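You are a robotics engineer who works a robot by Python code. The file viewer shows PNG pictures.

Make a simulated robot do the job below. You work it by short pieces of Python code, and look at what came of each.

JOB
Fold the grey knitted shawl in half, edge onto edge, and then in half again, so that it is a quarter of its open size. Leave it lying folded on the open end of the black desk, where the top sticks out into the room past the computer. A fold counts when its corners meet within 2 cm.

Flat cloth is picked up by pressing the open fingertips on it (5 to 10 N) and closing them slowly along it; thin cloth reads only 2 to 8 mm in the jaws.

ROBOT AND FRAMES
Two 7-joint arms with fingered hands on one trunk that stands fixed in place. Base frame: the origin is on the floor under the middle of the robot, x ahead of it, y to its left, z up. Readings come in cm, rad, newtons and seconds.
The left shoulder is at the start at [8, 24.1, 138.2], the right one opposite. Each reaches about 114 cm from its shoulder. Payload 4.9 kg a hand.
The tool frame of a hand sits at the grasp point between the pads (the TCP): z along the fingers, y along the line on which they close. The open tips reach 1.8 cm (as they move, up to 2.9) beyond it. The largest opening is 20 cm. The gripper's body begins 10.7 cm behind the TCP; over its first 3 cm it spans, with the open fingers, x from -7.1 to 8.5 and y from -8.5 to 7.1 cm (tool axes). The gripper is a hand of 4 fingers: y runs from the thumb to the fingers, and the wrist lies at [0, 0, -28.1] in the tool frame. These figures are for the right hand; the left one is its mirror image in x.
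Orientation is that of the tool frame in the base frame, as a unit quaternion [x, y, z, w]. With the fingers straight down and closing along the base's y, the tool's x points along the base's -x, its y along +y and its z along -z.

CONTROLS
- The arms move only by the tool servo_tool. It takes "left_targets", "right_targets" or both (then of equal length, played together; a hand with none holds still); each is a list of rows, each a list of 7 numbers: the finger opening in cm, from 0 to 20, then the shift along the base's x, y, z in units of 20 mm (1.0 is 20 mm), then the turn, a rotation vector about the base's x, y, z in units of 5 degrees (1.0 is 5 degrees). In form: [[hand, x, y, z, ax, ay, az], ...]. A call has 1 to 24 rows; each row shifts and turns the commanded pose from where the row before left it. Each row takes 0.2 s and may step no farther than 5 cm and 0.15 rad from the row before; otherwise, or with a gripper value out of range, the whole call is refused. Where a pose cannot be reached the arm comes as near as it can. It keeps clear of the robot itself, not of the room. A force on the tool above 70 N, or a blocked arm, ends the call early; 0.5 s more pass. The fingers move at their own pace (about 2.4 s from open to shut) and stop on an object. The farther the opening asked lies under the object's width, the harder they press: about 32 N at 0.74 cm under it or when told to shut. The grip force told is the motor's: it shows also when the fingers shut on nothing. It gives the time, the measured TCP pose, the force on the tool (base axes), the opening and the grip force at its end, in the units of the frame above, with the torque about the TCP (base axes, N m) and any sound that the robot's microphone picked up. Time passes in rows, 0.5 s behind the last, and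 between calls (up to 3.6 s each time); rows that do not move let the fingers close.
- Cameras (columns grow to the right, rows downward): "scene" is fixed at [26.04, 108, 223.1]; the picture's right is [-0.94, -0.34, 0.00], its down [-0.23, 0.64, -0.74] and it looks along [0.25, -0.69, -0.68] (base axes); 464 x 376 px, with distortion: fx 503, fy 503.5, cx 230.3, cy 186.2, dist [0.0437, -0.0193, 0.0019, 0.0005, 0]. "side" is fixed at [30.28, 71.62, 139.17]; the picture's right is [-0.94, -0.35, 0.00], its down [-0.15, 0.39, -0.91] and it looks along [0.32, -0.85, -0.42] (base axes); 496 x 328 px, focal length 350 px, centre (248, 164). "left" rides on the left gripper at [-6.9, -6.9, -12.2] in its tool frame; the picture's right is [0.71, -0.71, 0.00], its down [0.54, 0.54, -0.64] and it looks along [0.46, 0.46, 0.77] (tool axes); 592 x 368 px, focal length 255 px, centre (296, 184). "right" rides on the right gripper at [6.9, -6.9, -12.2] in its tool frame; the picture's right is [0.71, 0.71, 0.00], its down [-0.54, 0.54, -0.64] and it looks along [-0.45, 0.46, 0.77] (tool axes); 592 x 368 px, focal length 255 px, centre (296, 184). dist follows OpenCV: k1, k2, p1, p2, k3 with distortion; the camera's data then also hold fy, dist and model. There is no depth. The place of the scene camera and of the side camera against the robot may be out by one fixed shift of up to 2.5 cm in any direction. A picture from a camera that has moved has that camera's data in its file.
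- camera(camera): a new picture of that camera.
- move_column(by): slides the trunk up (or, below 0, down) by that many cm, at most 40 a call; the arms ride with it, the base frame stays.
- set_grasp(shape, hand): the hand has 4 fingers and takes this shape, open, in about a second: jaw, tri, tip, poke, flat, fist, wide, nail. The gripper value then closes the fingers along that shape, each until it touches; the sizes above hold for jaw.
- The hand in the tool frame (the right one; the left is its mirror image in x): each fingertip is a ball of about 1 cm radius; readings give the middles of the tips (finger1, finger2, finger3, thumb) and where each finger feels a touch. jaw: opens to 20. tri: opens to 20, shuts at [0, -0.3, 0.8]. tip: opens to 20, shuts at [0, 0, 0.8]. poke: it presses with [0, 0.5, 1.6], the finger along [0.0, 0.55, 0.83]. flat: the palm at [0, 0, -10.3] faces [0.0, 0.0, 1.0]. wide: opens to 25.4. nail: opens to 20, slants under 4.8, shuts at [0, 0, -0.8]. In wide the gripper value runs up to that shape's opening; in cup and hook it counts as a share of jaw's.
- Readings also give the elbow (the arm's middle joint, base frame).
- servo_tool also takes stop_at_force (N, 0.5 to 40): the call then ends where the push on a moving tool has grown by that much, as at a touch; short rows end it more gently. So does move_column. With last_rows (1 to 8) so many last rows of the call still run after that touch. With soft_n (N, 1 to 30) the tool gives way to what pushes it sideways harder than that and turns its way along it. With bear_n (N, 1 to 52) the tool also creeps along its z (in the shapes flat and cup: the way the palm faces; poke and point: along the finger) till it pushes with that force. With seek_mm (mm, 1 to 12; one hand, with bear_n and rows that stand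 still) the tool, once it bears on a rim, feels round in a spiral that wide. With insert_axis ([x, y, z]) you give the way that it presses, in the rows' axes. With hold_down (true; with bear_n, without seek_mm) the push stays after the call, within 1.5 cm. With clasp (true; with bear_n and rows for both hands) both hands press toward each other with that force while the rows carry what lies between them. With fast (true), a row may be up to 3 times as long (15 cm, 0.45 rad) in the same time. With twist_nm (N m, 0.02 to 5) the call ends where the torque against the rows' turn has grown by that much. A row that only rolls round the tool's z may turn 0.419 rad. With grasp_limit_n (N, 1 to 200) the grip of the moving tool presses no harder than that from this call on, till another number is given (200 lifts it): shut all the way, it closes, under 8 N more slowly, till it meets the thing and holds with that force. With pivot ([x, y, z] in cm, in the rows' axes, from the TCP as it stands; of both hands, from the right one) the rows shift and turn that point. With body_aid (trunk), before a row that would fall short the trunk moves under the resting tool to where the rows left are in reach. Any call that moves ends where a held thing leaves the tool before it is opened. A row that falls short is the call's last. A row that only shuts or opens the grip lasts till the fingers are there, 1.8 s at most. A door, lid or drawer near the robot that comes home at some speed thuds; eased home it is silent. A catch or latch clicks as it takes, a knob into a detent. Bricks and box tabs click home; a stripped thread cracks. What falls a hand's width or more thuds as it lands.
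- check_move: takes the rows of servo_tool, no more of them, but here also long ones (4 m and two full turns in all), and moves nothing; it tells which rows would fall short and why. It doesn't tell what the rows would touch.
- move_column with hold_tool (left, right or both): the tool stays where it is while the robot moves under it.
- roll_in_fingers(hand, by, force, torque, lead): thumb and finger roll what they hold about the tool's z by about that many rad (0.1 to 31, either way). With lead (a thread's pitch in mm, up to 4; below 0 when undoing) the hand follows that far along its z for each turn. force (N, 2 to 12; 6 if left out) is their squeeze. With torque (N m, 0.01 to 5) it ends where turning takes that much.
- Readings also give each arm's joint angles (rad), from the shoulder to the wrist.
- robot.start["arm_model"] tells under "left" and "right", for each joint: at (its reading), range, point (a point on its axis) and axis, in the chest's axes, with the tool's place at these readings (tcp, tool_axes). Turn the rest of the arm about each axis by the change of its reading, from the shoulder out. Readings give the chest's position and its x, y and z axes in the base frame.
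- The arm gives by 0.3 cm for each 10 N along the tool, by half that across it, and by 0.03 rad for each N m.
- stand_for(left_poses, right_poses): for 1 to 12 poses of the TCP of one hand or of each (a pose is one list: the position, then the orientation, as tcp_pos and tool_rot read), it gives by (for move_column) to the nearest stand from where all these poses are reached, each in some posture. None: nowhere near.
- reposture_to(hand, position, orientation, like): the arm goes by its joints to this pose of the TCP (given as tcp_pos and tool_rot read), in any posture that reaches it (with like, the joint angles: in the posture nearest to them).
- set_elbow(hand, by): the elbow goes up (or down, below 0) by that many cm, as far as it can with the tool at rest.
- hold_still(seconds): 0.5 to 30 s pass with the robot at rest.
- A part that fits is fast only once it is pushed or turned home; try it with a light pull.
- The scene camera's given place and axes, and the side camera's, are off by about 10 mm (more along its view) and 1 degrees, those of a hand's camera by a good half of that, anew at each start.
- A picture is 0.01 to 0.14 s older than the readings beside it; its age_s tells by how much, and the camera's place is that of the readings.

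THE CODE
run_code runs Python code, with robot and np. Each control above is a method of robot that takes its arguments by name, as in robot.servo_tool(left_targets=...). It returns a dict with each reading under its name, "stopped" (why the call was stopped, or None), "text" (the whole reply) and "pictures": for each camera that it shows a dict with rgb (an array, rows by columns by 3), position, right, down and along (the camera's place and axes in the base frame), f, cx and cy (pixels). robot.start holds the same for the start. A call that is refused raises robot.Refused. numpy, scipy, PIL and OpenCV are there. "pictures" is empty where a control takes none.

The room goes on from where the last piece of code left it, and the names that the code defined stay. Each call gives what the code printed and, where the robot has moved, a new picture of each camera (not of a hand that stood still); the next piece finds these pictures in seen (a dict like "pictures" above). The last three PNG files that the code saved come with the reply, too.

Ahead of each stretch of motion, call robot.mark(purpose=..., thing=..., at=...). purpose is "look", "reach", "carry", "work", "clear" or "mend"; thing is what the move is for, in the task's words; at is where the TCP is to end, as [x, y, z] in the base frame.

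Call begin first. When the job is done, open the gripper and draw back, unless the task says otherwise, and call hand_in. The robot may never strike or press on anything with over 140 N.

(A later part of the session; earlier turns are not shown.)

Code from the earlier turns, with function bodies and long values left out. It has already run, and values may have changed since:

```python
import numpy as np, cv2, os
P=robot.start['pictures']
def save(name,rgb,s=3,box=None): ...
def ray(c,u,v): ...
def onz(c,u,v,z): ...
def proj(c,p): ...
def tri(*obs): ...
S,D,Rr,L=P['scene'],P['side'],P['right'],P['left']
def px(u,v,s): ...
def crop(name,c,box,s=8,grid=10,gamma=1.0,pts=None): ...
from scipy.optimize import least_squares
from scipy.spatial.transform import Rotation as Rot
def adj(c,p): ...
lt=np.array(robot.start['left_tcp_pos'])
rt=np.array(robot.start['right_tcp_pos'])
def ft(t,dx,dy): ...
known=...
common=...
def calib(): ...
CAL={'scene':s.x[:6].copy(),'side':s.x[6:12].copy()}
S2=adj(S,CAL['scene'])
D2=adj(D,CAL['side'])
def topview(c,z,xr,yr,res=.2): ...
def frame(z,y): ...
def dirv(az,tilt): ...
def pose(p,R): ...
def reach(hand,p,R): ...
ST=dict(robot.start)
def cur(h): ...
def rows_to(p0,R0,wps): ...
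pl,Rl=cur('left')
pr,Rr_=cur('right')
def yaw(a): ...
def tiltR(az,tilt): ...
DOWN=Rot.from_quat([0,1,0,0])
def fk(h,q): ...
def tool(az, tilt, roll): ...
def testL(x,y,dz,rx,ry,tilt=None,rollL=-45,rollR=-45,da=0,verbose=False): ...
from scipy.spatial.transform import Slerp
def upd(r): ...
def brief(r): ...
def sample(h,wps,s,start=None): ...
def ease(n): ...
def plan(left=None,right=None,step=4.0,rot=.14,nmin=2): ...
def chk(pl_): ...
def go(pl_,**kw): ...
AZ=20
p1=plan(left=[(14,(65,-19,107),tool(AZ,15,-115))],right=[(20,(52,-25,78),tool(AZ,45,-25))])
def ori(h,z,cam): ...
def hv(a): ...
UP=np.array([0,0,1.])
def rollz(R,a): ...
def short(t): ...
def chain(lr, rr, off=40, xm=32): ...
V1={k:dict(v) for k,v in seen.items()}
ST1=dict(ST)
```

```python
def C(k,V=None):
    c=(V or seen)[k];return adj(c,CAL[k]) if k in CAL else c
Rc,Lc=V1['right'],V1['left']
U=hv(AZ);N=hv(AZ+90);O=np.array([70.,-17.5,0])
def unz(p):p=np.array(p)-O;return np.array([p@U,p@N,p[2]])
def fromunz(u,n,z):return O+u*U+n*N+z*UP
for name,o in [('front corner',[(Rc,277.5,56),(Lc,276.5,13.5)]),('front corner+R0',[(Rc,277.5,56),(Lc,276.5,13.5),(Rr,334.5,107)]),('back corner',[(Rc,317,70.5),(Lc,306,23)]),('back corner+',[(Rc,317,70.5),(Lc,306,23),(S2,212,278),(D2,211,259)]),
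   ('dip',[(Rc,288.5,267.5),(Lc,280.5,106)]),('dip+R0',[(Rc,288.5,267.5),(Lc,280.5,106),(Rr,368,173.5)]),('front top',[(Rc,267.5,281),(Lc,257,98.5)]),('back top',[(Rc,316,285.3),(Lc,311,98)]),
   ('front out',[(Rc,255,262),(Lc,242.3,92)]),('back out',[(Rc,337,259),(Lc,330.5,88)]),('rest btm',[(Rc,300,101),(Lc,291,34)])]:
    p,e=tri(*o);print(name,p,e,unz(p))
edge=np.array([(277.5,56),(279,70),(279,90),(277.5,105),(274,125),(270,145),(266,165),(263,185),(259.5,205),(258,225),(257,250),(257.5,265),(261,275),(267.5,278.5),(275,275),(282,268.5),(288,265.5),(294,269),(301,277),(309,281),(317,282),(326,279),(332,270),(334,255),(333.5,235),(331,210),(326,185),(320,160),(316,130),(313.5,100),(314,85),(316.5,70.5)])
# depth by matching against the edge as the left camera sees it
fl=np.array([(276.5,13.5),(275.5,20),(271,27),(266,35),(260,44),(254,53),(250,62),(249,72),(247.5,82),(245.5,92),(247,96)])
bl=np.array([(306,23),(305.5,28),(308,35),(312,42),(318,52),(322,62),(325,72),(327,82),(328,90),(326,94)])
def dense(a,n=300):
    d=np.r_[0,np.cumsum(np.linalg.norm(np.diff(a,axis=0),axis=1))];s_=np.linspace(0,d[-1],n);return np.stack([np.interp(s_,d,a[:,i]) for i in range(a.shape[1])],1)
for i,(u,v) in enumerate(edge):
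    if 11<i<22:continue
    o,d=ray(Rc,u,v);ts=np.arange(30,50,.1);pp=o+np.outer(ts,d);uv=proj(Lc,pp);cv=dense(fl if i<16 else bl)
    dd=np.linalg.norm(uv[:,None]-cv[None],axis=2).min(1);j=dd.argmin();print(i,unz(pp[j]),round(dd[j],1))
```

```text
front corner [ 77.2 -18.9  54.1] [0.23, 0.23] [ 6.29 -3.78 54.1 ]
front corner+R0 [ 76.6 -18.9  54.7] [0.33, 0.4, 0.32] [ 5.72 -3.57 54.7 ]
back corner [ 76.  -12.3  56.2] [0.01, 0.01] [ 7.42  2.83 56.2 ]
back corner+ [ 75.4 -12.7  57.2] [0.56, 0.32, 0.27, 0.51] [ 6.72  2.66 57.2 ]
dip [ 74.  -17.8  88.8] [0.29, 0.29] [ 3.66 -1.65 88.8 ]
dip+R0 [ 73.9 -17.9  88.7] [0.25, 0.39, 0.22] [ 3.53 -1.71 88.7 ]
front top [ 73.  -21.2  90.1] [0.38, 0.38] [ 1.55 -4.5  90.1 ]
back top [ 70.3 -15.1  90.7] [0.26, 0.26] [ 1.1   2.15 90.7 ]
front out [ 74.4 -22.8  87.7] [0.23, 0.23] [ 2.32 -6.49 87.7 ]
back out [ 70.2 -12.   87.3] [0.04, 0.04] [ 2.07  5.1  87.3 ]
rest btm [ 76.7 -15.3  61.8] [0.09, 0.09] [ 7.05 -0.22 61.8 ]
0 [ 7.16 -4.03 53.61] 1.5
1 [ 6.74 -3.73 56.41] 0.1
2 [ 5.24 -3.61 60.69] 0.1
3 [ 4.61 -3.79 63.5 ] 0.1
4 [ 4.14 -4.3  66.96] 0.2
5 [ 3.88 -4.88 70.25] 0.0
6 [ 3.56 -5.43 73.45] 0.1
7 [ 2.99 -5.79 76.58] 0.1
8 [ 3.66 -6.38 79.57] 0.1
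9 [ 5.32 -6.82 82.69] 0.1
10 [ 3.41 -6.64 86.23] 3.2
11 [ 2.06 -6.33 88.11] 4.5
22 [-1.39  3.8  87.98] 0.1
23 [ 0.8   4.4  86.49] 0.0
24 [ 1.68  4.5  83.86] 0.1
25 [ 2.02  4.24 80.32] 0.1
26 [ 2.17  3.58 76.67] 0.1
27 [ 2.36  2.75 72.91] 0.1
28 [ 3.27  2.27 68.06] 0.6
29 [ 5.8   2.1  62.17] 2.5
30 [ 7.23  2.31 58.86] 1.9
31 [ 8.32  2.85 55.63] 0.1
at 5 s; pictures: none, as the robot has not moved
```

```python
uu=[5.9,5.6,5.0,4.6,4.1,3.8,3.5,3.1,2.9,2.6,2.3,2.0,1.7,1.7,2.0,2.6,3.1,2.6,1.7,1.3,1.1,1.1,1.3,1.5,1.7,1.9,2.1,2.4,3.3,5.0,5.9,6.8]
E=[]
for (u,v),w in zip(edge,uu):
    o,d=ray(Rc,u,v);t=(w-(o-O)@U)/(d@U);E.append(unz(o+t*d))
E=np.array(E);d=np.r_[0,np.cumsum(np.linalg.norm(np.diff(E,axis=0),axis=1))]
for i in range(len(E)):print(i,E[i],round(d[i],1))
print(d[-1],d[-1]/2)
# ridge profile from the side and scene cameras, in the plane of the backrest
for c,pts in((D2,[(87.5,169.5),(100,163),(120,154),(140,148.5),(160,146.5),(180,147.5),(200,150),(212,155),(224,163)]),):
    for u,v in pts:
        o,dd=ray(c,u,v);t=(-1.5-(o-O)@N)/(dd@N);print(unz(o+t*dd))
print(unz([109,-.9,91]))
crop('a.png',V1['side'],(180,130,360,280),8,gamma=.7)
```

```text
0 [ 5.9  -3.93 54.4 ] 0.0
1 [ 5.6  -3.65 57.05] 2.7
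2 [ 5.   -3.59 60.81] 6.5
3 [ 4.6  -3.79 63.51] 9.2
4 [ 4.1  -4.29 66.98] 12.8
5 [ 3.8  -4.87 70.27] 16.1
6 [ 3.5  -5.43 73.46] 19.4
7 [ 3.1  -5.8  76.57] 22.5
8 [ 2.9  -6.27 79.58] 25.6
9 [ 2.6  -6.41 82.5 ] 28.5
10 [ 2.3  -6.47 86.05] 32.1
11 [ 2.   -6.32 88.09] 34.2
12 [ 1.7  -5.77 89.4 ] 35.6
13 [ 1.7  -4.85 89.88] 36.6
14 [ 2.   -3.83 89.48] 37.8
15 [ 2.6  -2.87 88.72] 39.1
16 [ 3.1  -2.02 88.41] 40.2
17 [ 2.6  -1.14 88.8 ] 41.3
18 [ 1.7  -0.15 89.68] 42.9
19 [ 1.3   0.96 90.11] 44.1
20 [ 1.1   2.05 90.19] 45.2
21 [ 1.1   3.3  89.79] 46.5
22 [ 1.3   4.17 88.63] 48.0
23 [ 1.5   4.51 86.62] 50.1
24 [ 1.7   4.51 83.87] 52.8
25 [ 1.9   4.23 80.32] 56.4
26 [ 2.1   3.57 76.68] 60.1
27 [ 2.4   2.76 72.91] 64.0
28 [ 3.3   2.27 68.05] 68.9
29 [ 5.    2.04 62.52] 74.7
30 [ 5.9   2.21 59.53] 77.8
31 [ 6.8   2.73 56.48] 81.1
81.05743050398341 40.528715251991706
[44.62 -1.5  89.35]
[40.32 -1.5  91.59]
[33.66 -1.5  94.64]
[27.3  -1.5  96.48]
[21.15 -1.5  97.15]
[15.11 -1.5  96.83]
[ 9.08 -1.5  96.03]
[ 5.49 -1.5  94.38]
[ 1.89 -1.5  91.69]
[42.33  2.26 91.  ]
at 5 s; pictures: a.png
```

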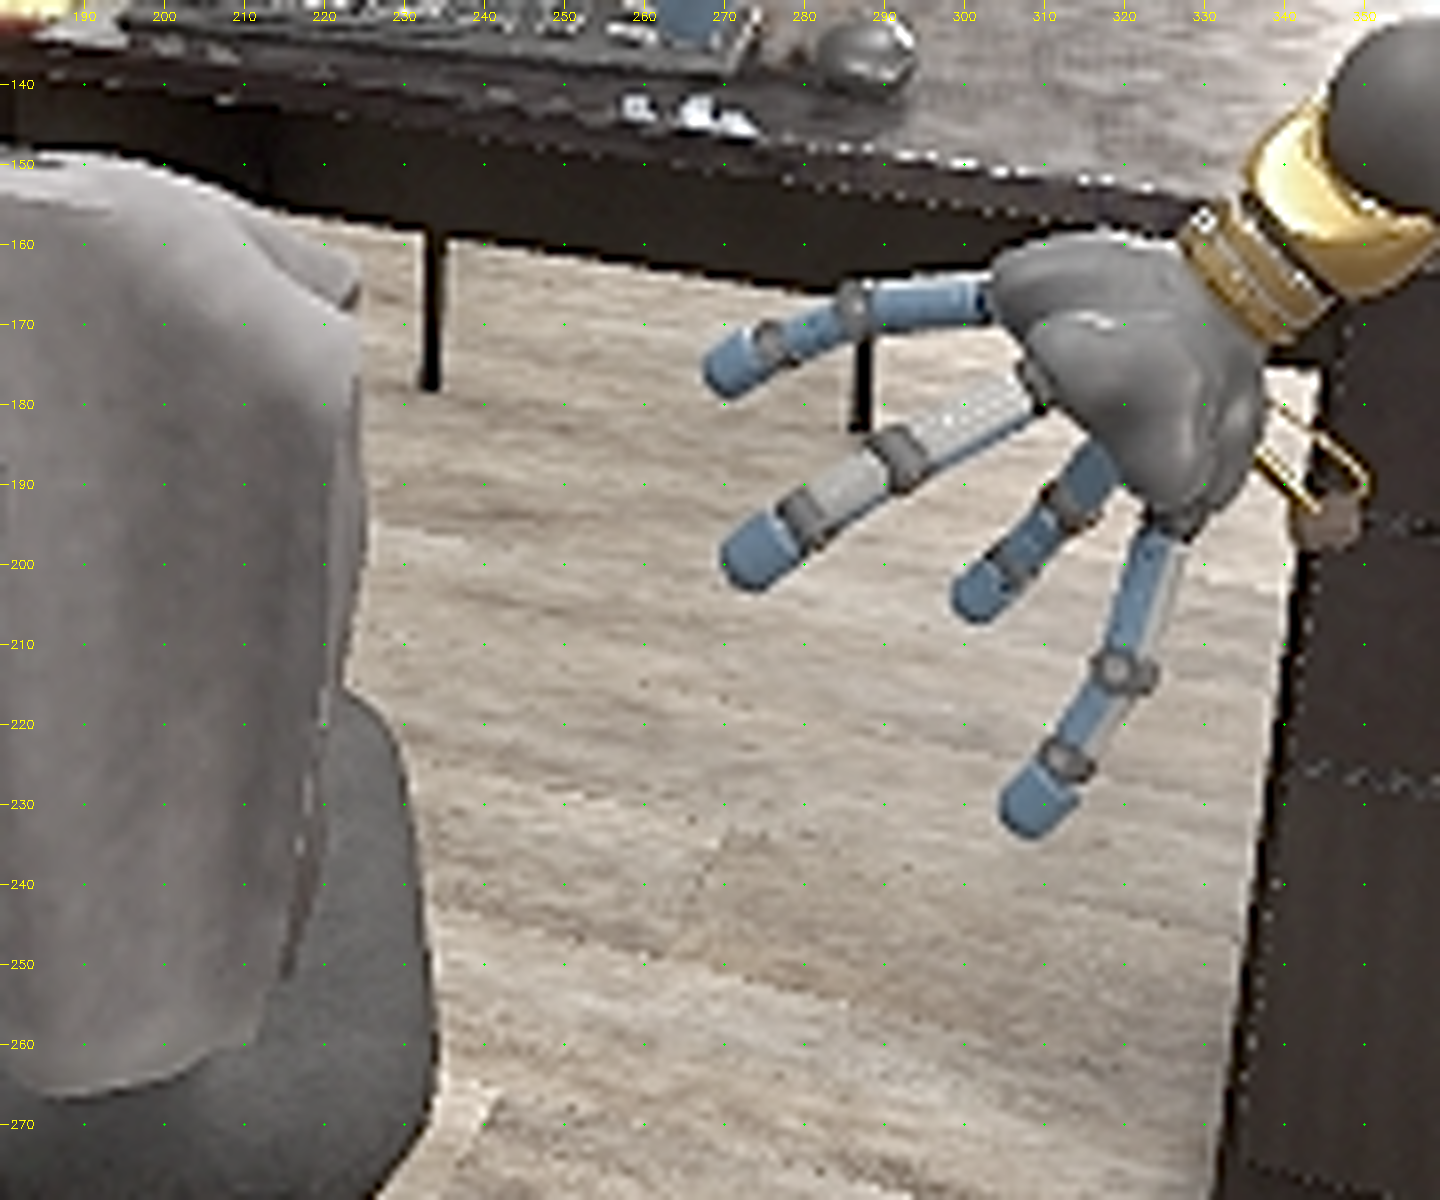

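```python
def onn(c,u,v,n):
    o,dd=ray(c,u,v);t=(n-(o-O)@N)/(dd@N);return unz(o+t*dd)
for n in(-1,1):print([onn(D2,*p,n) for p in[(104,214),(113,231),(120,245)]],[onn(S2,*p,n) for p in[(127.5,257),(133,266)]])
print('bar',unz(tri((D2,170,266),(S2,177,287))[0]),unz(tri((D2,174,299),(S2,179,306))[0]))
# backrest's near edge as the first right picture saw it
for n in(-2,0,1):print(n,[onn(Rr,*p,n) for p in[(350,124),(357,129),(364,139),(371,155),(378,171)]])
print(ST['left_fingertips'],ST['right_fingertips'])
def tips(h,st=None):
    st=st or ST;return np.array(st[h+'_tcp_pos'])+Rot.from_quat(st[h+'_tool_rot']).apply(st[h+'_fingertips'])
crop('a.png',V1['right'],(130,200,460,368),4,pts=proj(V1['right'],tips('right')))
crop('b.png',V1['left'],(100,20,500,330),3,pts=proj(V1['left'],tips('left')))
print(proj(V1['right'],tips('right')),proj(V1['left'],tips('left')))
print(proj(S2,tips('right')),proj(D2,tips('right')),proj(S2,tips('left')),proj(D2,tips('left')))
```

```text
[array([42.02, -1.  , 73.27]), array([40.12, -1.  , 66.49]), array([38.64, -1.  , 60.64])] [array([39.7 , -1.  , 66.74]), array([38.21, -1.  , 61.22])]
[array([41.04,  1.  , 74.57]), array([39.19,  1.  , 67.92]), array([37.74,  1.  , 62.2 ])] [array([39.14,  1.  , 69.03]), array([37.67,  1.  , 63.6 ])]
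bar [19.81  8.22 59.3 ] [20.68  4.18 41.  ]
-2 [array([ 3.3 , -2.  , 68.24]), array([ 1.85, -2.  , 73.4 ]), array([ 1.09, -2.  , 79.23]), array([ 0.98, -2.  , 85.58]), array([ 0.89, -2.  , 90.89])]
0 [array([ 4.99, -0.  , 63.51]), array([ 3.42,  0.  , 69.09]), array([ 2.6 ,  0.  , 75.38]), array([ 2.48,  0.  , 82.24]), array([ 2.39,  0.  , 87.97])]
1 [array([ 5.83,  1.  , 61.15]), array([ 4.2 ,  1.  , 66.93]), array([ 3.35,  1.  , 73.46]), array([ 3.23,  1.  , 80.57]), array([ 3.13,  1.  , 86.51])]
[[-7.93, -0.05, 0.75], [0.02, 7.89, 0.81], [7.88, 0.0, 0.71], [0.03, -8.04, 0.97]] [[10.87, -0.04, 0.85], [0.0, 10.85, 0.8], [-10.91, 0.06, 0.7], [-0.04, -10.95, 0.81]]
[[470.46  29.3 ]
 [389.06 244.35]
 [203.64 245.67]
 [120.51  29.09]] [[180.93  76.87]
 [223.24 226.9 ]
 [367.21 227.58]
 [409.54  75.07]]
[[292.47 260.77]
 [265.22 241.56]
 [262.3  212.17]
 [288.08 231.33]] [[308.84 231.66]
 [275.13 201.36]
 [272.07 177.72]
 [302.08 205.6 ]] [[256.69 174.99]
 [226.09 169.12]
 [226.62 189.9 ]
 [258.49 196.79]] [[264.47 118.9 ]
 [228.41 109.66]
 [226.24 120.74]
 [265.84 132.06]]
at 5 s; pictures: a.png, b.png
```

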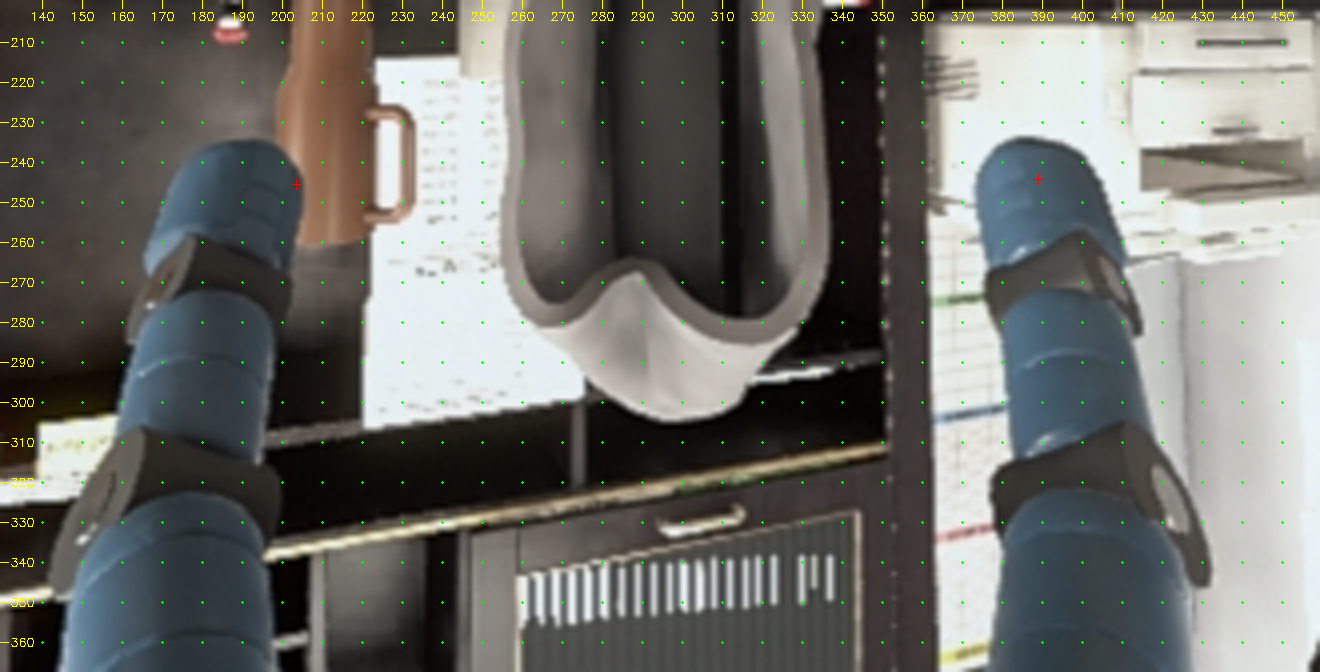

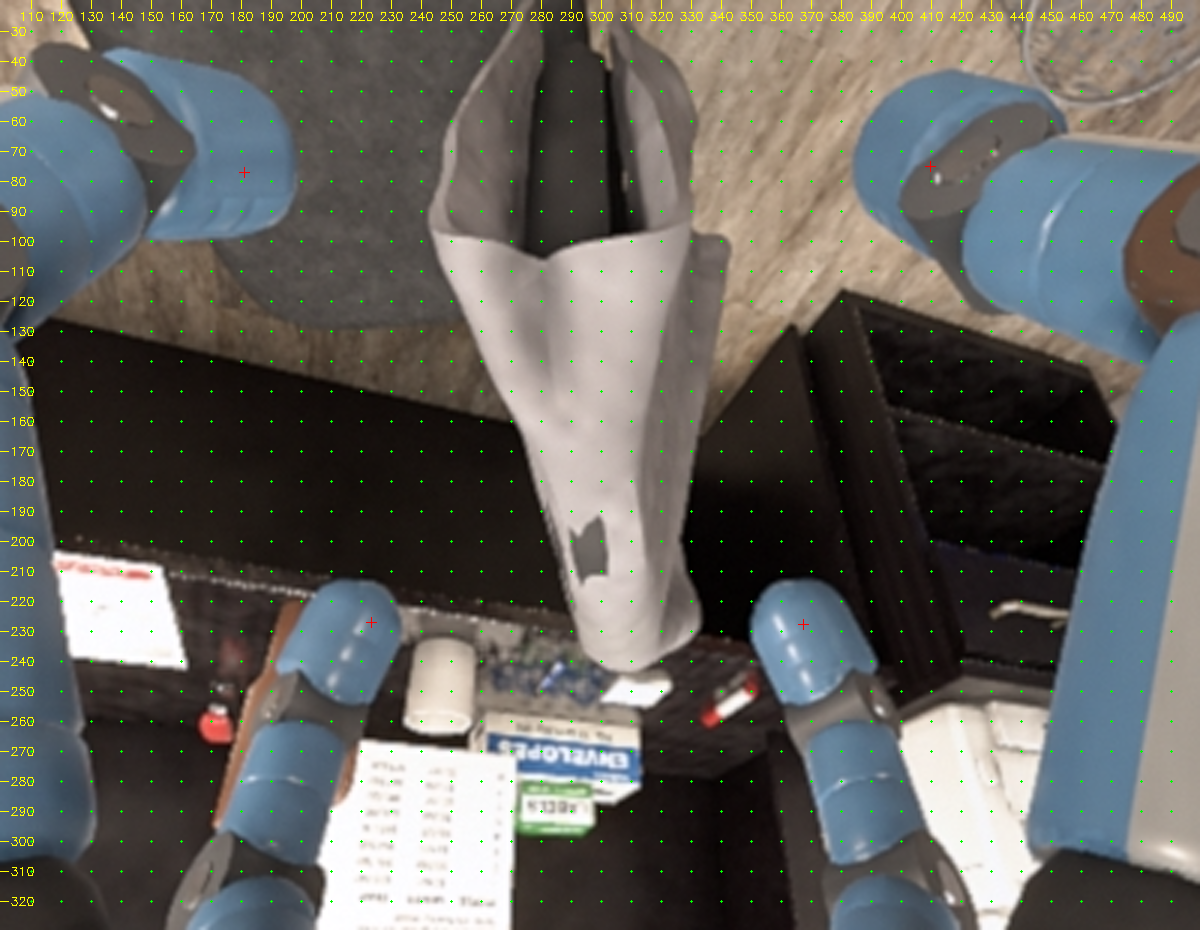

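```python
crop('a.png',V1['left'],(110,190,380,300),5,gamma=.8)
crop('b.png',Rr,(70,180,340,330),5,gamma=.8)
crop('c.png',V1['scene'],(0,90,140,270),7,gamma=.7)
```

```text
at 5 s; pictures: a.png, b.png, c.png
```

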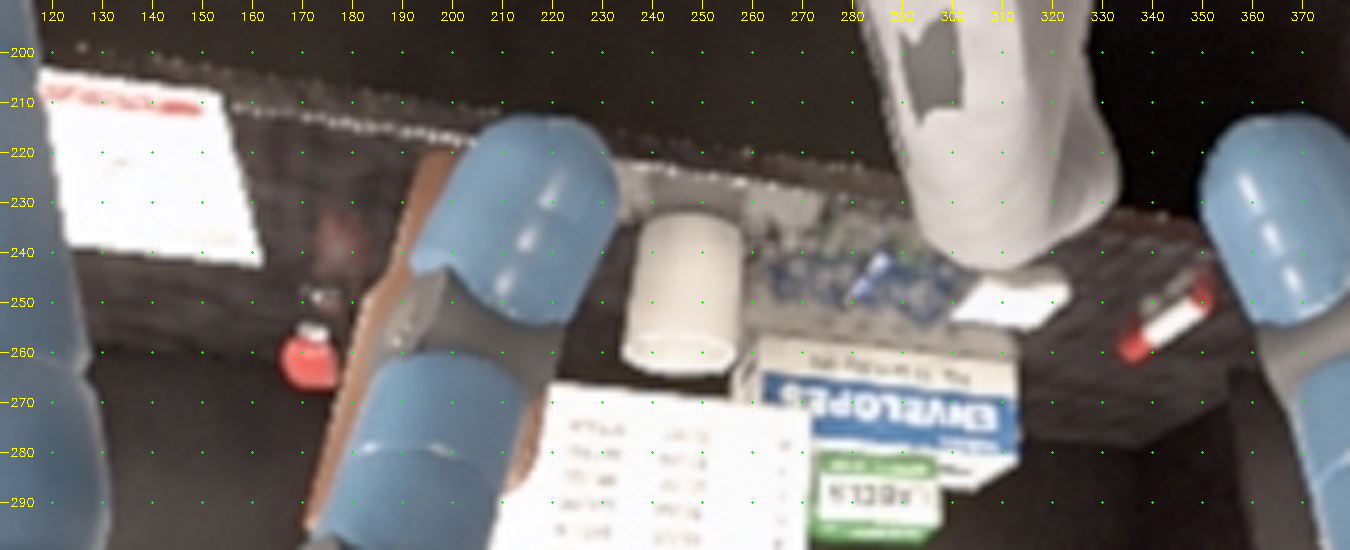

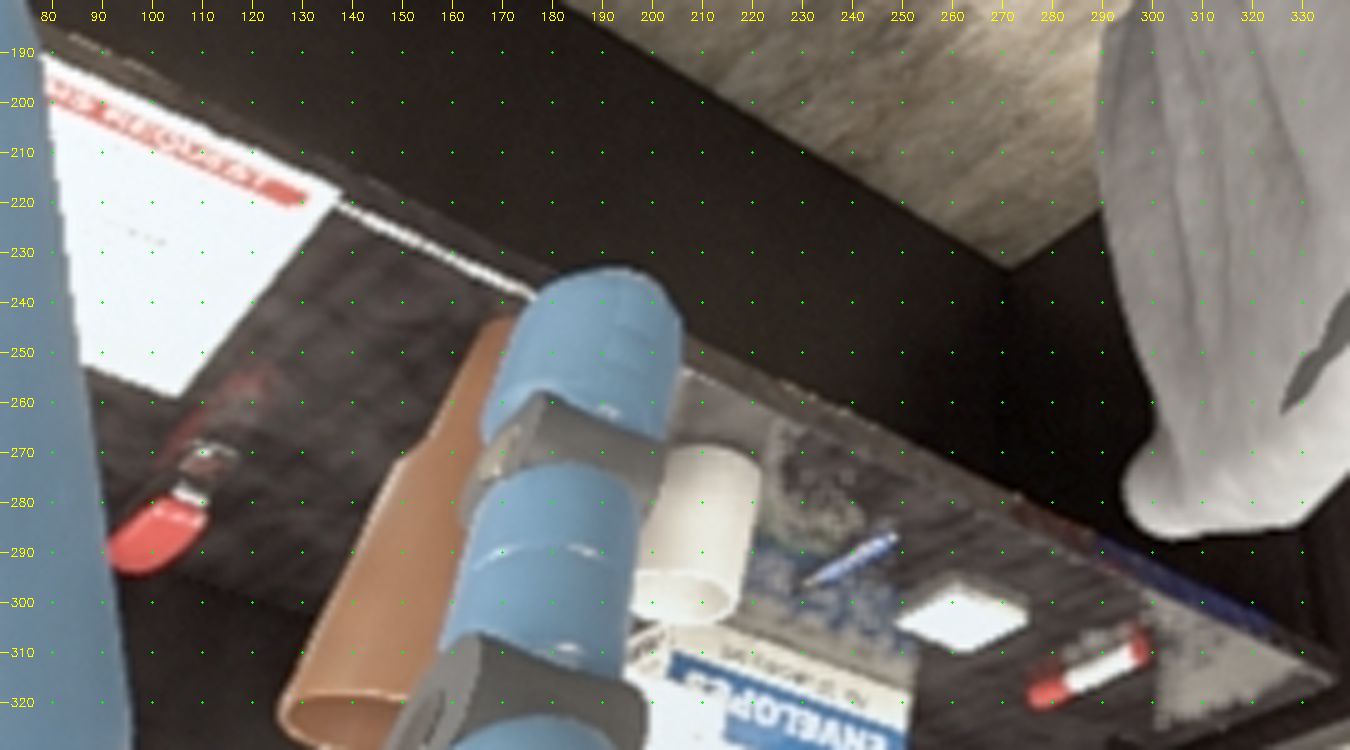

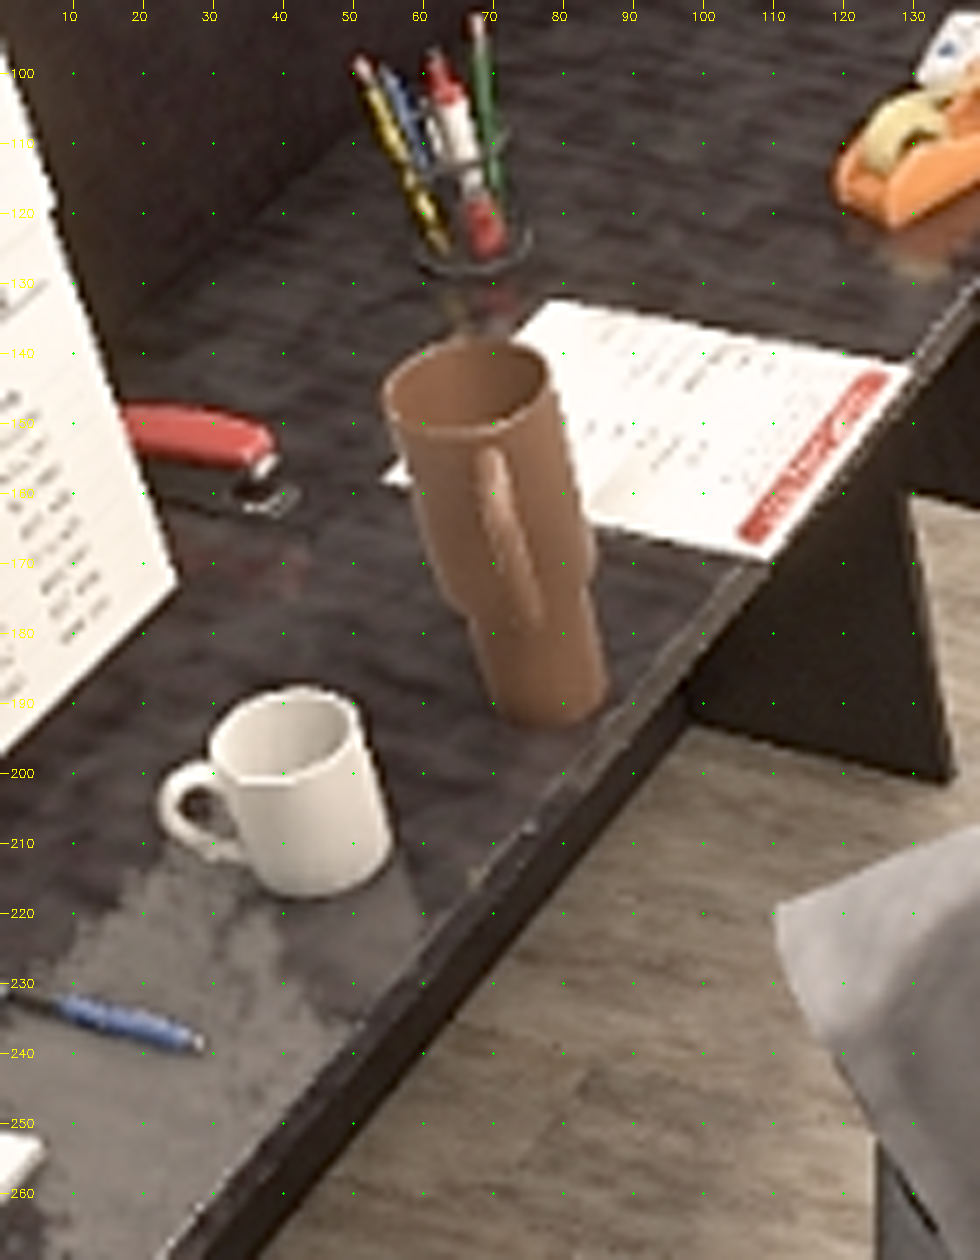

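```python
def adjh(c,p):
    c=dict(c);B=np.stack([c['right'],c['down'],c['along']],1)
    c['position']=np.array(c['position'])+B@p[:3];B2=B@Rot.from_rotvec(np.radians(p[3:6])).as_matrix()
    c['right'],c['down'],c['along']=B2.T;return c
views={'scene':('scene',S),'side':('side',D),'right':('right',Rr),'r1':('right',Rc),'l1':('left',Lc)}
common2=common[:8]+[('desk',{'scene':(109,169.6),'side':(115.3,153.3),'right':(138,218),'l1':(153.5,208.3)}),
('desk',{'scene':(54,158.3),'right':(105.3,259.3),'l1':(162,242.7)}),('desk',{'scene':(78.3,132.3),'side':(97,130.8),'l1':(122.5,238.3)}),
(None,{'scene':(28,238.7),'right':(248.3,287),'l1':(286,241.3)}),(None,{'scene':(37.3,156),'right':(107,278.3),'l1':(172,255.5)}),
(None,{'r1':(277.5,56),'l1':(276.5,13.5),'right':(335,107.5)}),(None,{'r1':(288.5,267.5),'l1':(280.5,106),'right':(368,173.5)}),(None,{'r1':(317,70.5),'l1':(306.5,23)}),
(None,{'right':(361.7,236.2),'l1':(299,191.5),'scene':(197,209),'side':(193,156)}),(None,{'right':(342.3,253.5),'l1':(293,214.5)}),
(None,{'r1':(352,119),'scene':(164.6,296),'side':(151.3,274.7)})]
common2=[c for i,c in enumerate(common2) if i!=7]
obs1={'scene':{'right':[(292.3,260.3),(264.5,240),(261.3,210.3),None],'left':[(257,173.5),(225.3,167.5),(225.3,189.3),(259.3,195.5)]},'side':{'right':[(308.3,230.5),(274,199),(270.7,176),(301.7,204)]}}
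def calib2():
    X0=[tri(*[((adj(views[k][1],CAL[k]) if k in CAL else views[k][1]),*uv) for k,uv in o.items()])[0] for _,o in common2]
    def res(x):
        Pm={'scene':x[:6],'side':x[6:12],'right':x[12:18],'left':x[18:24]};zd,dz,dr=x[24:27]
        Cs={k:(adj if n in('scene','side') else adjh)(c,Pm[n]) for k,(n,c) in views.items()}
        r=[]
        for k,p,uv in known:
            t=lt if p[1]>0 else rt;e=(p-t)*[1,1,0];e/=np.linalg.norm(e)
            r+=list((proj(Cs[k],p+[0,0,dz]+dr*e)-uv)/.6)
        for k,o in obs1.items():
            for h,l in o.items():
                Rh=Rot.from_quat(ST1[h+'_tool_rot'])
                for f,uv in zip(ST1[h+'_fingertips'],l):
                    if uv is None:continue
                    f=np.array(f);e=f*[1,1,0];e/=np.linalg.norm(e)
                    r+=list((proj(Cs[k],ST1[h+'_tcp_pos']+Rh.apply(f+dr*e-[0,0,dz]))-uv)/.7)
        for i,(t,o) in enumerate(common2):
            p=x[27+3*i:30+3*i]
            for k,uv in o.items():r+=list((proj(Cs[k],p)-uv)/(.7 if len(o)<2 or i<12 else 1.2))
            if t=='desk':r.append((p[2]-zd)/.1)
            if t=='floor':r.append(p[2]/.5)
        for k,h,mf,mn in(('r1','right',289.3,286.5),('l1','left',292.3,291.2)):
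            q=proj(Cs[k],tips(h,ST1));r+=[((q[1,0]+q[2,0])/2-mf)/.8,((q[0,0]+q[3,0])/2-mn)/1.5]
        r+=list(x[:3]/2.5)+list(x[3:6]/1)+list(x[6:9]/2.5)+list(x[9:12]/1)+list((x[:3]-x[6:9])/1.4)+list(x[12:15]/.4)+list(x[15:18]/.5)+list(x[18:21]/.4)+list(x[21:24]/.5)+[(dz-.3)/.4,dr/.5]
        return np.array(r)
    return least_squares(res,np.r_[CAL['scene'],CAL['side'],np.zeros(12),76,0,0,np.ravel(X0)],loss='soft_l1')
s=calib2();print(s.x[:24].reshape(4,6),s.x[24:27]);print([unz(p) for p in s.x[27:].reshape(-1,3)[12:]]);print(np.abs(s.fun).max(),np.sqrt((s.fun**2).mean()));print(s.fun.round(1))
```

```text
[[ 0.46 -0.18 -2.68 -1.22 -0.2  -0.77]
 [ 0.24  0.75 -1.91 -0.01  0.37 -0.09]
 [ 0.33 -0.2   0.57  0.19  0.4  -0.29]
 [ 0.18 -0.62 -0.37  0.41  0.12 -0.22]] [75.58  0.22  0.26]
[array([ 4.65, -3.23, 55.15]), array([ 3.  , -1.24, 88.16]), array([ 5.78,  3.17, 56.91]), array([11.42,  1.32, 95.96]), array([17.19,  0.4 , 96.61]), array([24.38, 13.09, 58.62])]
16.09912470073823 1.515742190551567
[  0.1  -0.6   0.3  -0.4  -0.6   0.9  -0.3   0.1  -0.2   0.7  -0.1   0.4  -0.4   0.2  -0.3  -0.2   0.3   0.8  -0.2  -1.1  -0.3   0.4   0.3   1.
   0.4  -0.8   0.2  -0.5   0.4   0.4   0.9   0.    0.    0.2   0.4  -0.    1.   -0.6  -0.8   0.8  -0.3  -0.5  -0.1   0.1   0.8  -1.1  -0.1  -0.4
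  -0.4  -0.    0.5   0.   -0.    0.   -0.3  -0.    0.8   0.1  -0.2  -0.1   0.3   0.2   0.    0.2  -0.1  -0.2   0.1   0.2  -0.   -0.2   0.    0.1
  -0.3  -0.1   0.3   0.1   0.2   0.3  -0.2  -0.3  -0.    0.5  -0.5   2.8  -0.3   0.    0.8   0.3   2.1  -0.8   0.1  -0.6   0.   -0.3   0.4   0.3
  -0.1  -0.9   6.8  -0.8   3.5 -16.1  -4.2   0.8   0.3  -0.1  -1.6   0.8   1.6  -1.1  -0.3  -0.5   0.4  -0.8  -0.2   0.6   0.3   0.2   0.1  -0.1
  -0.5  -0.5   0.2  -0.1  -0.4  -0.    0.2   0.3  -0.2   0.    0.3  -0.    0.4  -0.8   0.3  -0.6  -1.3  -3.2  -1.9  -3.4  -0.   -0.2   0.1   0.2
  -0.4   0.4   0.4   0.3  -0.    0.5   0.7  -0.6  -0.2   0.1   0.2  -0.1  -1.1  -1.2  -0.2  -0.8   0.1   0.3  -0.8  -0.    0.4  -0.1   0.2  -0.7
  -0.5   0.8  -0.5   1.4   0.4   0.8  -0.6   0.5  -1.6  -0.9   0.8   0.2  -0.4  -0.2   0.5]
at 5 s; pictures: none, as the robot has not moved
```

```python
common2[9][1].pop('l1');common2[-1][1].pop('r1');common2[8][1].pop('scene') if False else None
s=calib2();print(s.x[:24].reshape(4,6),s.x[24:27]);print([unz(p) for p in s.x[27:].reshape(-1,3)[12:]]);print(np.abs(s.fun).max(),np.sqrt((s.fun**2).mean()))
CAL={'scene':s.x[:6].copy(),'side':s.x[6:12].copy(),'right':s.x[12:18].copy(),'left':s.x[18:24].copy()};ZD=s.x[24]
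def C(k,V=None):
    c=(V or seen)[k];return adj(c,CAL[k]) if k in('scene','side') else adjh(c,CAL[k])
S2,D2,R2,Rc2,Lc2=C('scene',P),C('side',P),C('right',P),C('right',V1),C('left',V1)
print('desk',[onz(D2,u,v,ZD) for u,v in [(448,170.5),(433.3,126),(343,116.5),(300,150.5),(350,157.3),(288,141),(323.7,129.2),(336.7,117.6)]])
for name,o in [('dip',[(Rc2,288.5,267.5),(Lc2,280.5,106)]),('front top',[(Rc2,267.5,281),(Lc2,257,98.5)]),('back top',[(Rc2,316,285.3),(Lc2,311,98)]),
   ('front out',[(Rc2,255,262),(Lc2,242.3,92)]),('back out',[(Rc2,337,259),(Lc2,330.5,88)]),('rest btm',[(Rc2,300,101),(Lc2,291,34)])]:
    p,e=tri(*o);print(name,e,unz(p))
def onu(c,u,v,w):
    o,dd=ray(c,u,v);t=(w-(o-O)@U)/(dd@U);return unz(o+t*dd)
print('rest faces',[onu(Rc2,u,v,4) for u,v in[(284,255),(310,255),(282,180),(309,180),(285,120),(309,120)]],[onu(Lc2,u,v,3.5) for u,v in[(274.5,95),(302.5,95),(277,60),(302,60)]])
print([onn(R2,*p,0) for p in[(350,124),(357,129),(364,139),(371,155),(378,171)]])
E=np.array([onu(Rc2,u,v,w-.5) for (u,v),w in zip(edge,uu)]);d=np.r_[0,np.cumsum(np.linalg.norm(np.diff(E,axis=0),axis=1))]
print(np.c_[E,d][9:25],d[-1]/2)
```

```text
[[ 0.47 -0.15 -2.97 -1.26 -0.25 -0.81]
 [ 0.61  0.61 -2.22 -0.05  0.31 -0.26]
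 [ 0.29 -0.21  0.52  0.15  0.53 -0.36]
 [ 0.13 -0.66 -0.37  0.35  0.27 -0.38]] [75.54  0.12  0.23]
[array([ 4.68, -3.21, 55.14]), array([ 2.97, -1.2 , 88.19]), array([ 5.82,  3.2 , 56.87]), array([11.36,  1.38, 96.  ]), array([17.13,  0.47, 96.65]), array([24.41, 13.04, 58.95])]
3.4965305520412455 0.6532280519345111
desk [array([ -0.94, -74.64,  75.54]), array([  -1.14, -134.12,   75.54]), array([  47.15, -133.93,   75.54]), array([ 59.4 , -73.7 ,  75.54]), array([ 37.35, -74.  ,  75.54]), array([ 67.48, -83.35,  75.54]), array([  54.1 , -107.03,   75.54]), array([  50.34, -130.38,   75.54])]
dip [0.03, 0.03] [ 2.97 -1.19 88.2 ]
front top [0.06, 0.06] [ 0.9  -3.95 89.5 ]
back top [0.07, 0.07] [ 0.51  2.58 89.9 ]
front out [0.11, 0.11] [ 1.64 -6.02 87.2 ]
back out [0.08, 0.08] [ 1.32  5.37 86.7 ]
rest btm [0.27, 0.27] [ 5.6   0.19 62.3 ]
rest faces [array([ 4.  , -1.92, 86.63]), array([ 4.  ,  1.94, 86.62]), array([ 4.  , -2.32, 75.44]), array([ 4.  ,  1.8 , 75.42]), array([ 4.  , -1.94, 66.03]), array([ 4.  ,  1.81, 66.  ])] [array([ 3.5 , -2.14, 85.12]), array([ 3.5 ,  1.79, 85.09]), array([ 3.5 , -2.19, 75.91]), array([ 3.5 ,  1.84, 75.88])]
[array([ 3.94, -0.  , 64.54]), array([ 2.45,  0.  , 69.93]), array([ 1.68,  0.  , 76.04]), array([ 1.6 ,  0.  , 82.72]), array([ 1.54,  0.  , 88.3 ])]
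[[ 2.1  -5.59 82.11 27.86]
 [ 1.8  -5.63 85.55 31.32]
 [ 1.5  -5.48 87.54 33.33]
 [ 1.2  -4.94 88.8  34.74]
 [ 1.2  -4.04 89.27 35.75]
 [ 1.5  -3.05 88.88 36.86]
 [ 2.1  -2.12 88.14 38.19]
 [ 2.6  -1.29 87.84 39.2 ]
 [ 2.1  -0.43 88.21 40.26]
 [ 1.2   0.53 89.06 41.83]
 [ 0.8   1.6  89.48 43.05]
 [ 0.6   2.66 89.55 44.13]
 [ 0.6   3.87 89.16 45.4 ]
 [ 0.8   4.72 88.02 46.83]
 [ 1.    5.04 86.07 48.82]
 [ 1.2   5.03 83.39 51.51]] 39.580600114773326
at 5 s; pictures: none, as the robot has not moved
```

```python
def Rfing(u,n,z,tilt,phi):
    R=rollz(ori('right',dirv(AZ,tilt),-hv(AZ)),phi)
    return fromunz(u,n,z)-R.apply([0,10.85,.8]),R
def Lp(u,n,z,tilt,roll=0):return fromunz(u,n,z),rollz(ori('left',dirv(AZ,tilt),-hv(AZ)),roll)
def W(g,pr):return (g,pr[0],pr[1])
for phi in(0,45,90):
    p,R=Rfing(2.5,-3.7,86,68,phi);print(phi,unz(p),[unz(p+R.apply(f)) for f in ST['right_fingertips']],'cam',unz(p+R.apply([6.9,-6.9,-12.2])))
pl,Rl=cur('left');pr,Rr_=cur('right')
for uL in (6,5,4,3):
  for gL in (8,3,0):
    Rw=[W(20,Rfing(-3,-3.7,86,68,0)),W(20,Rfing(2.5,-3.7,86,68,0)),W(20,Rfing(1.5,-2,92,68,45)),W(20,Rfing(0,-.5,96.5,68,90)),W(20,Rfing(0,-.5,96.5,68,90)),W(20,Rfing(0,-.5,96.5,68,90))]
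    Lw=[W(14,Lp(-5,0,107,15)),W(14,Lp(-5,0,107,15)),W(10,Lp(0,0,109,5)),W(8,Lp(uL,0,106,0)),W(8,Lp(uL,-.5,96.5,0)),W(gL,Lp(uL,-.5,96.5,0))]
    print(uL,gL,short(robot.check_move(left_targets=rows_to(pl,Rl,Lw),right_targets=rows_to(pr,Rr_,Rw))['text']))
```

```text
0 [ -1.12 -11.37  79.19] [array([-3.22, -3.71, 71.72]), array([ 2.5, -3.7, 86. ]), array([  2.44, -19.04,  86.12]), array([ -3.25, -19.14,  71.73])] cam [-16.08 -11.37  74.71]
45 [-2.31 -3.7  76.24] [array([-1.53,  7.17, 75.88]), array([ 2.5, -3.7, 86. ]), array([ -1.63, -14.61,  76.03]), array([-5.66, -3.74, 65.78])] cam [-16.2    3.2   74.41]
90 [-1.12  3.97 79.19] [array([ 2.54, 11.69, 85.97]), array([ 2.5, -3.7, 86. ]), array([-3.34, -3.78, 71.81]), array([-3.28, 11.69, 71.68])] cam [-12.43  13.73  83.76]
6 8 every row is in reach
6 3 every row is in reach
6 0 every row is in reach
5 8 every row is in reach
5 3 every row is in reach
5 0 every row is in reach
4 8 every row is in reach
4 3 every row is in reach
4 0 every row is in reach
3 8 every row is in reach
3 3 every row is in reach
3 0 every row is in reach
at 5 s; pictures: scene, side
```

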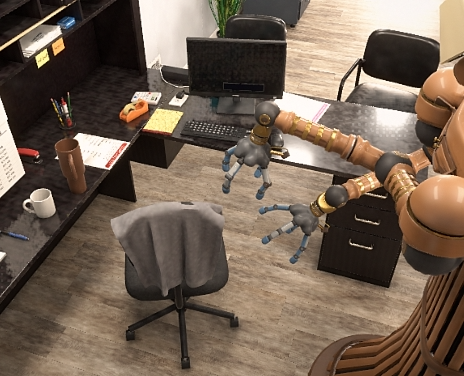

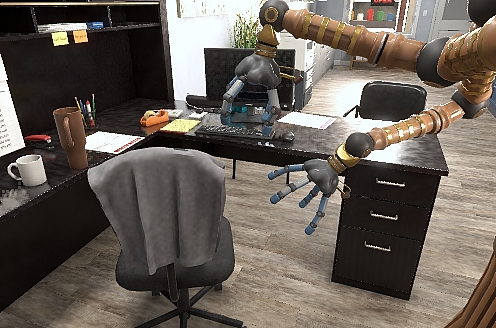

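```python
p_,R_=Rfing(-1.8,-3.9,86.2,68,0)
robot.mark(purpose='reach',thing='grey knitted shawl',at=[float(v) for v in p_])
r=go(plan(right=[(20,p_,R_)],step=3))
V2={k:dict(v) for k,v in r['pictures'].items()};print(V2.keys());print([unz(t) for t in tips('right')])
```

```text
stopped: None t 6.6
left [64.9, -18.77, 107.01] F [0.4, -0.4, 0.1] w 13.91 grip 0.0 q [-1.443, 1.248, 1.29, 1.559, -1.312, -1.585, -0.475] elb [17.49, -17.9, 125.29]
right [68.85, -30.1, 79.37] F [-0.1, -0.1, -0.1] w 19.97 grip 0.1 q [1.681, 0.768, -2.176, 1.74, -0.145, -0.155, 0.019] elb [7.9, -53.57, 104.49]
right joints allow a turn about the tool's z of: [4.189, -4.538] | trunk travel left (down, up): [-40.0, 44.0] | chest position: [0.38, -0.45, 138.14]
dict_keys([])
[array([-7.45, -3.84, 71.83]), array([-1.78, -3.73, 86.13]), array([ -1.87, -19.07,  86.37]), array([ -7.52, -19.27,  71.97])]
at 7 s; pictures: scene, right, side
```

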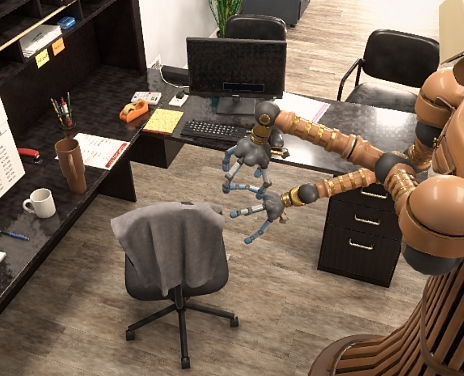

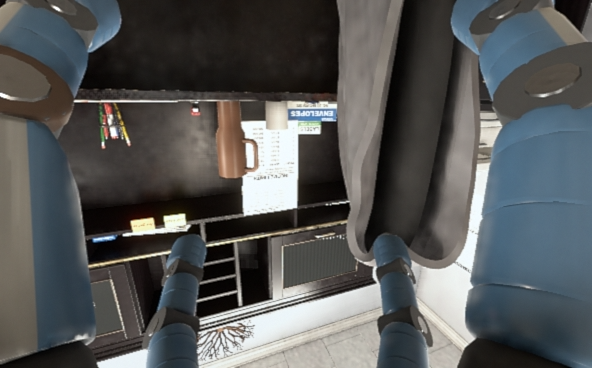

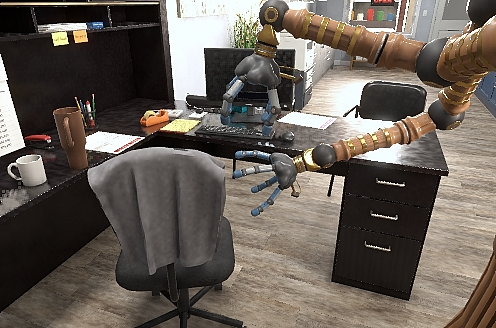

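```python
def snap(*ks):
    out={}
    for k in ks: out[k]=robot.camera(camera=k)['pictures'][k]
    return out
V2=snap('left','right','side','scene')
crop('a.png',C('left',V2),(200,0,370,170),7,gamma=.8,pts=proj(C('left',V2),tips('right')))
crop('b.png',C('right',V2),(300,120,500,368),5,gamma=.7,pts=proj(C('right',V2),tips('right')))
crop('c.png',C('side',V2),(190,130,310,250),8,gamma=.7,pts=proj(C('side',V2),tips('right')))
```

```text
at 7 s; pictures: a.png, b.png, c.png
```

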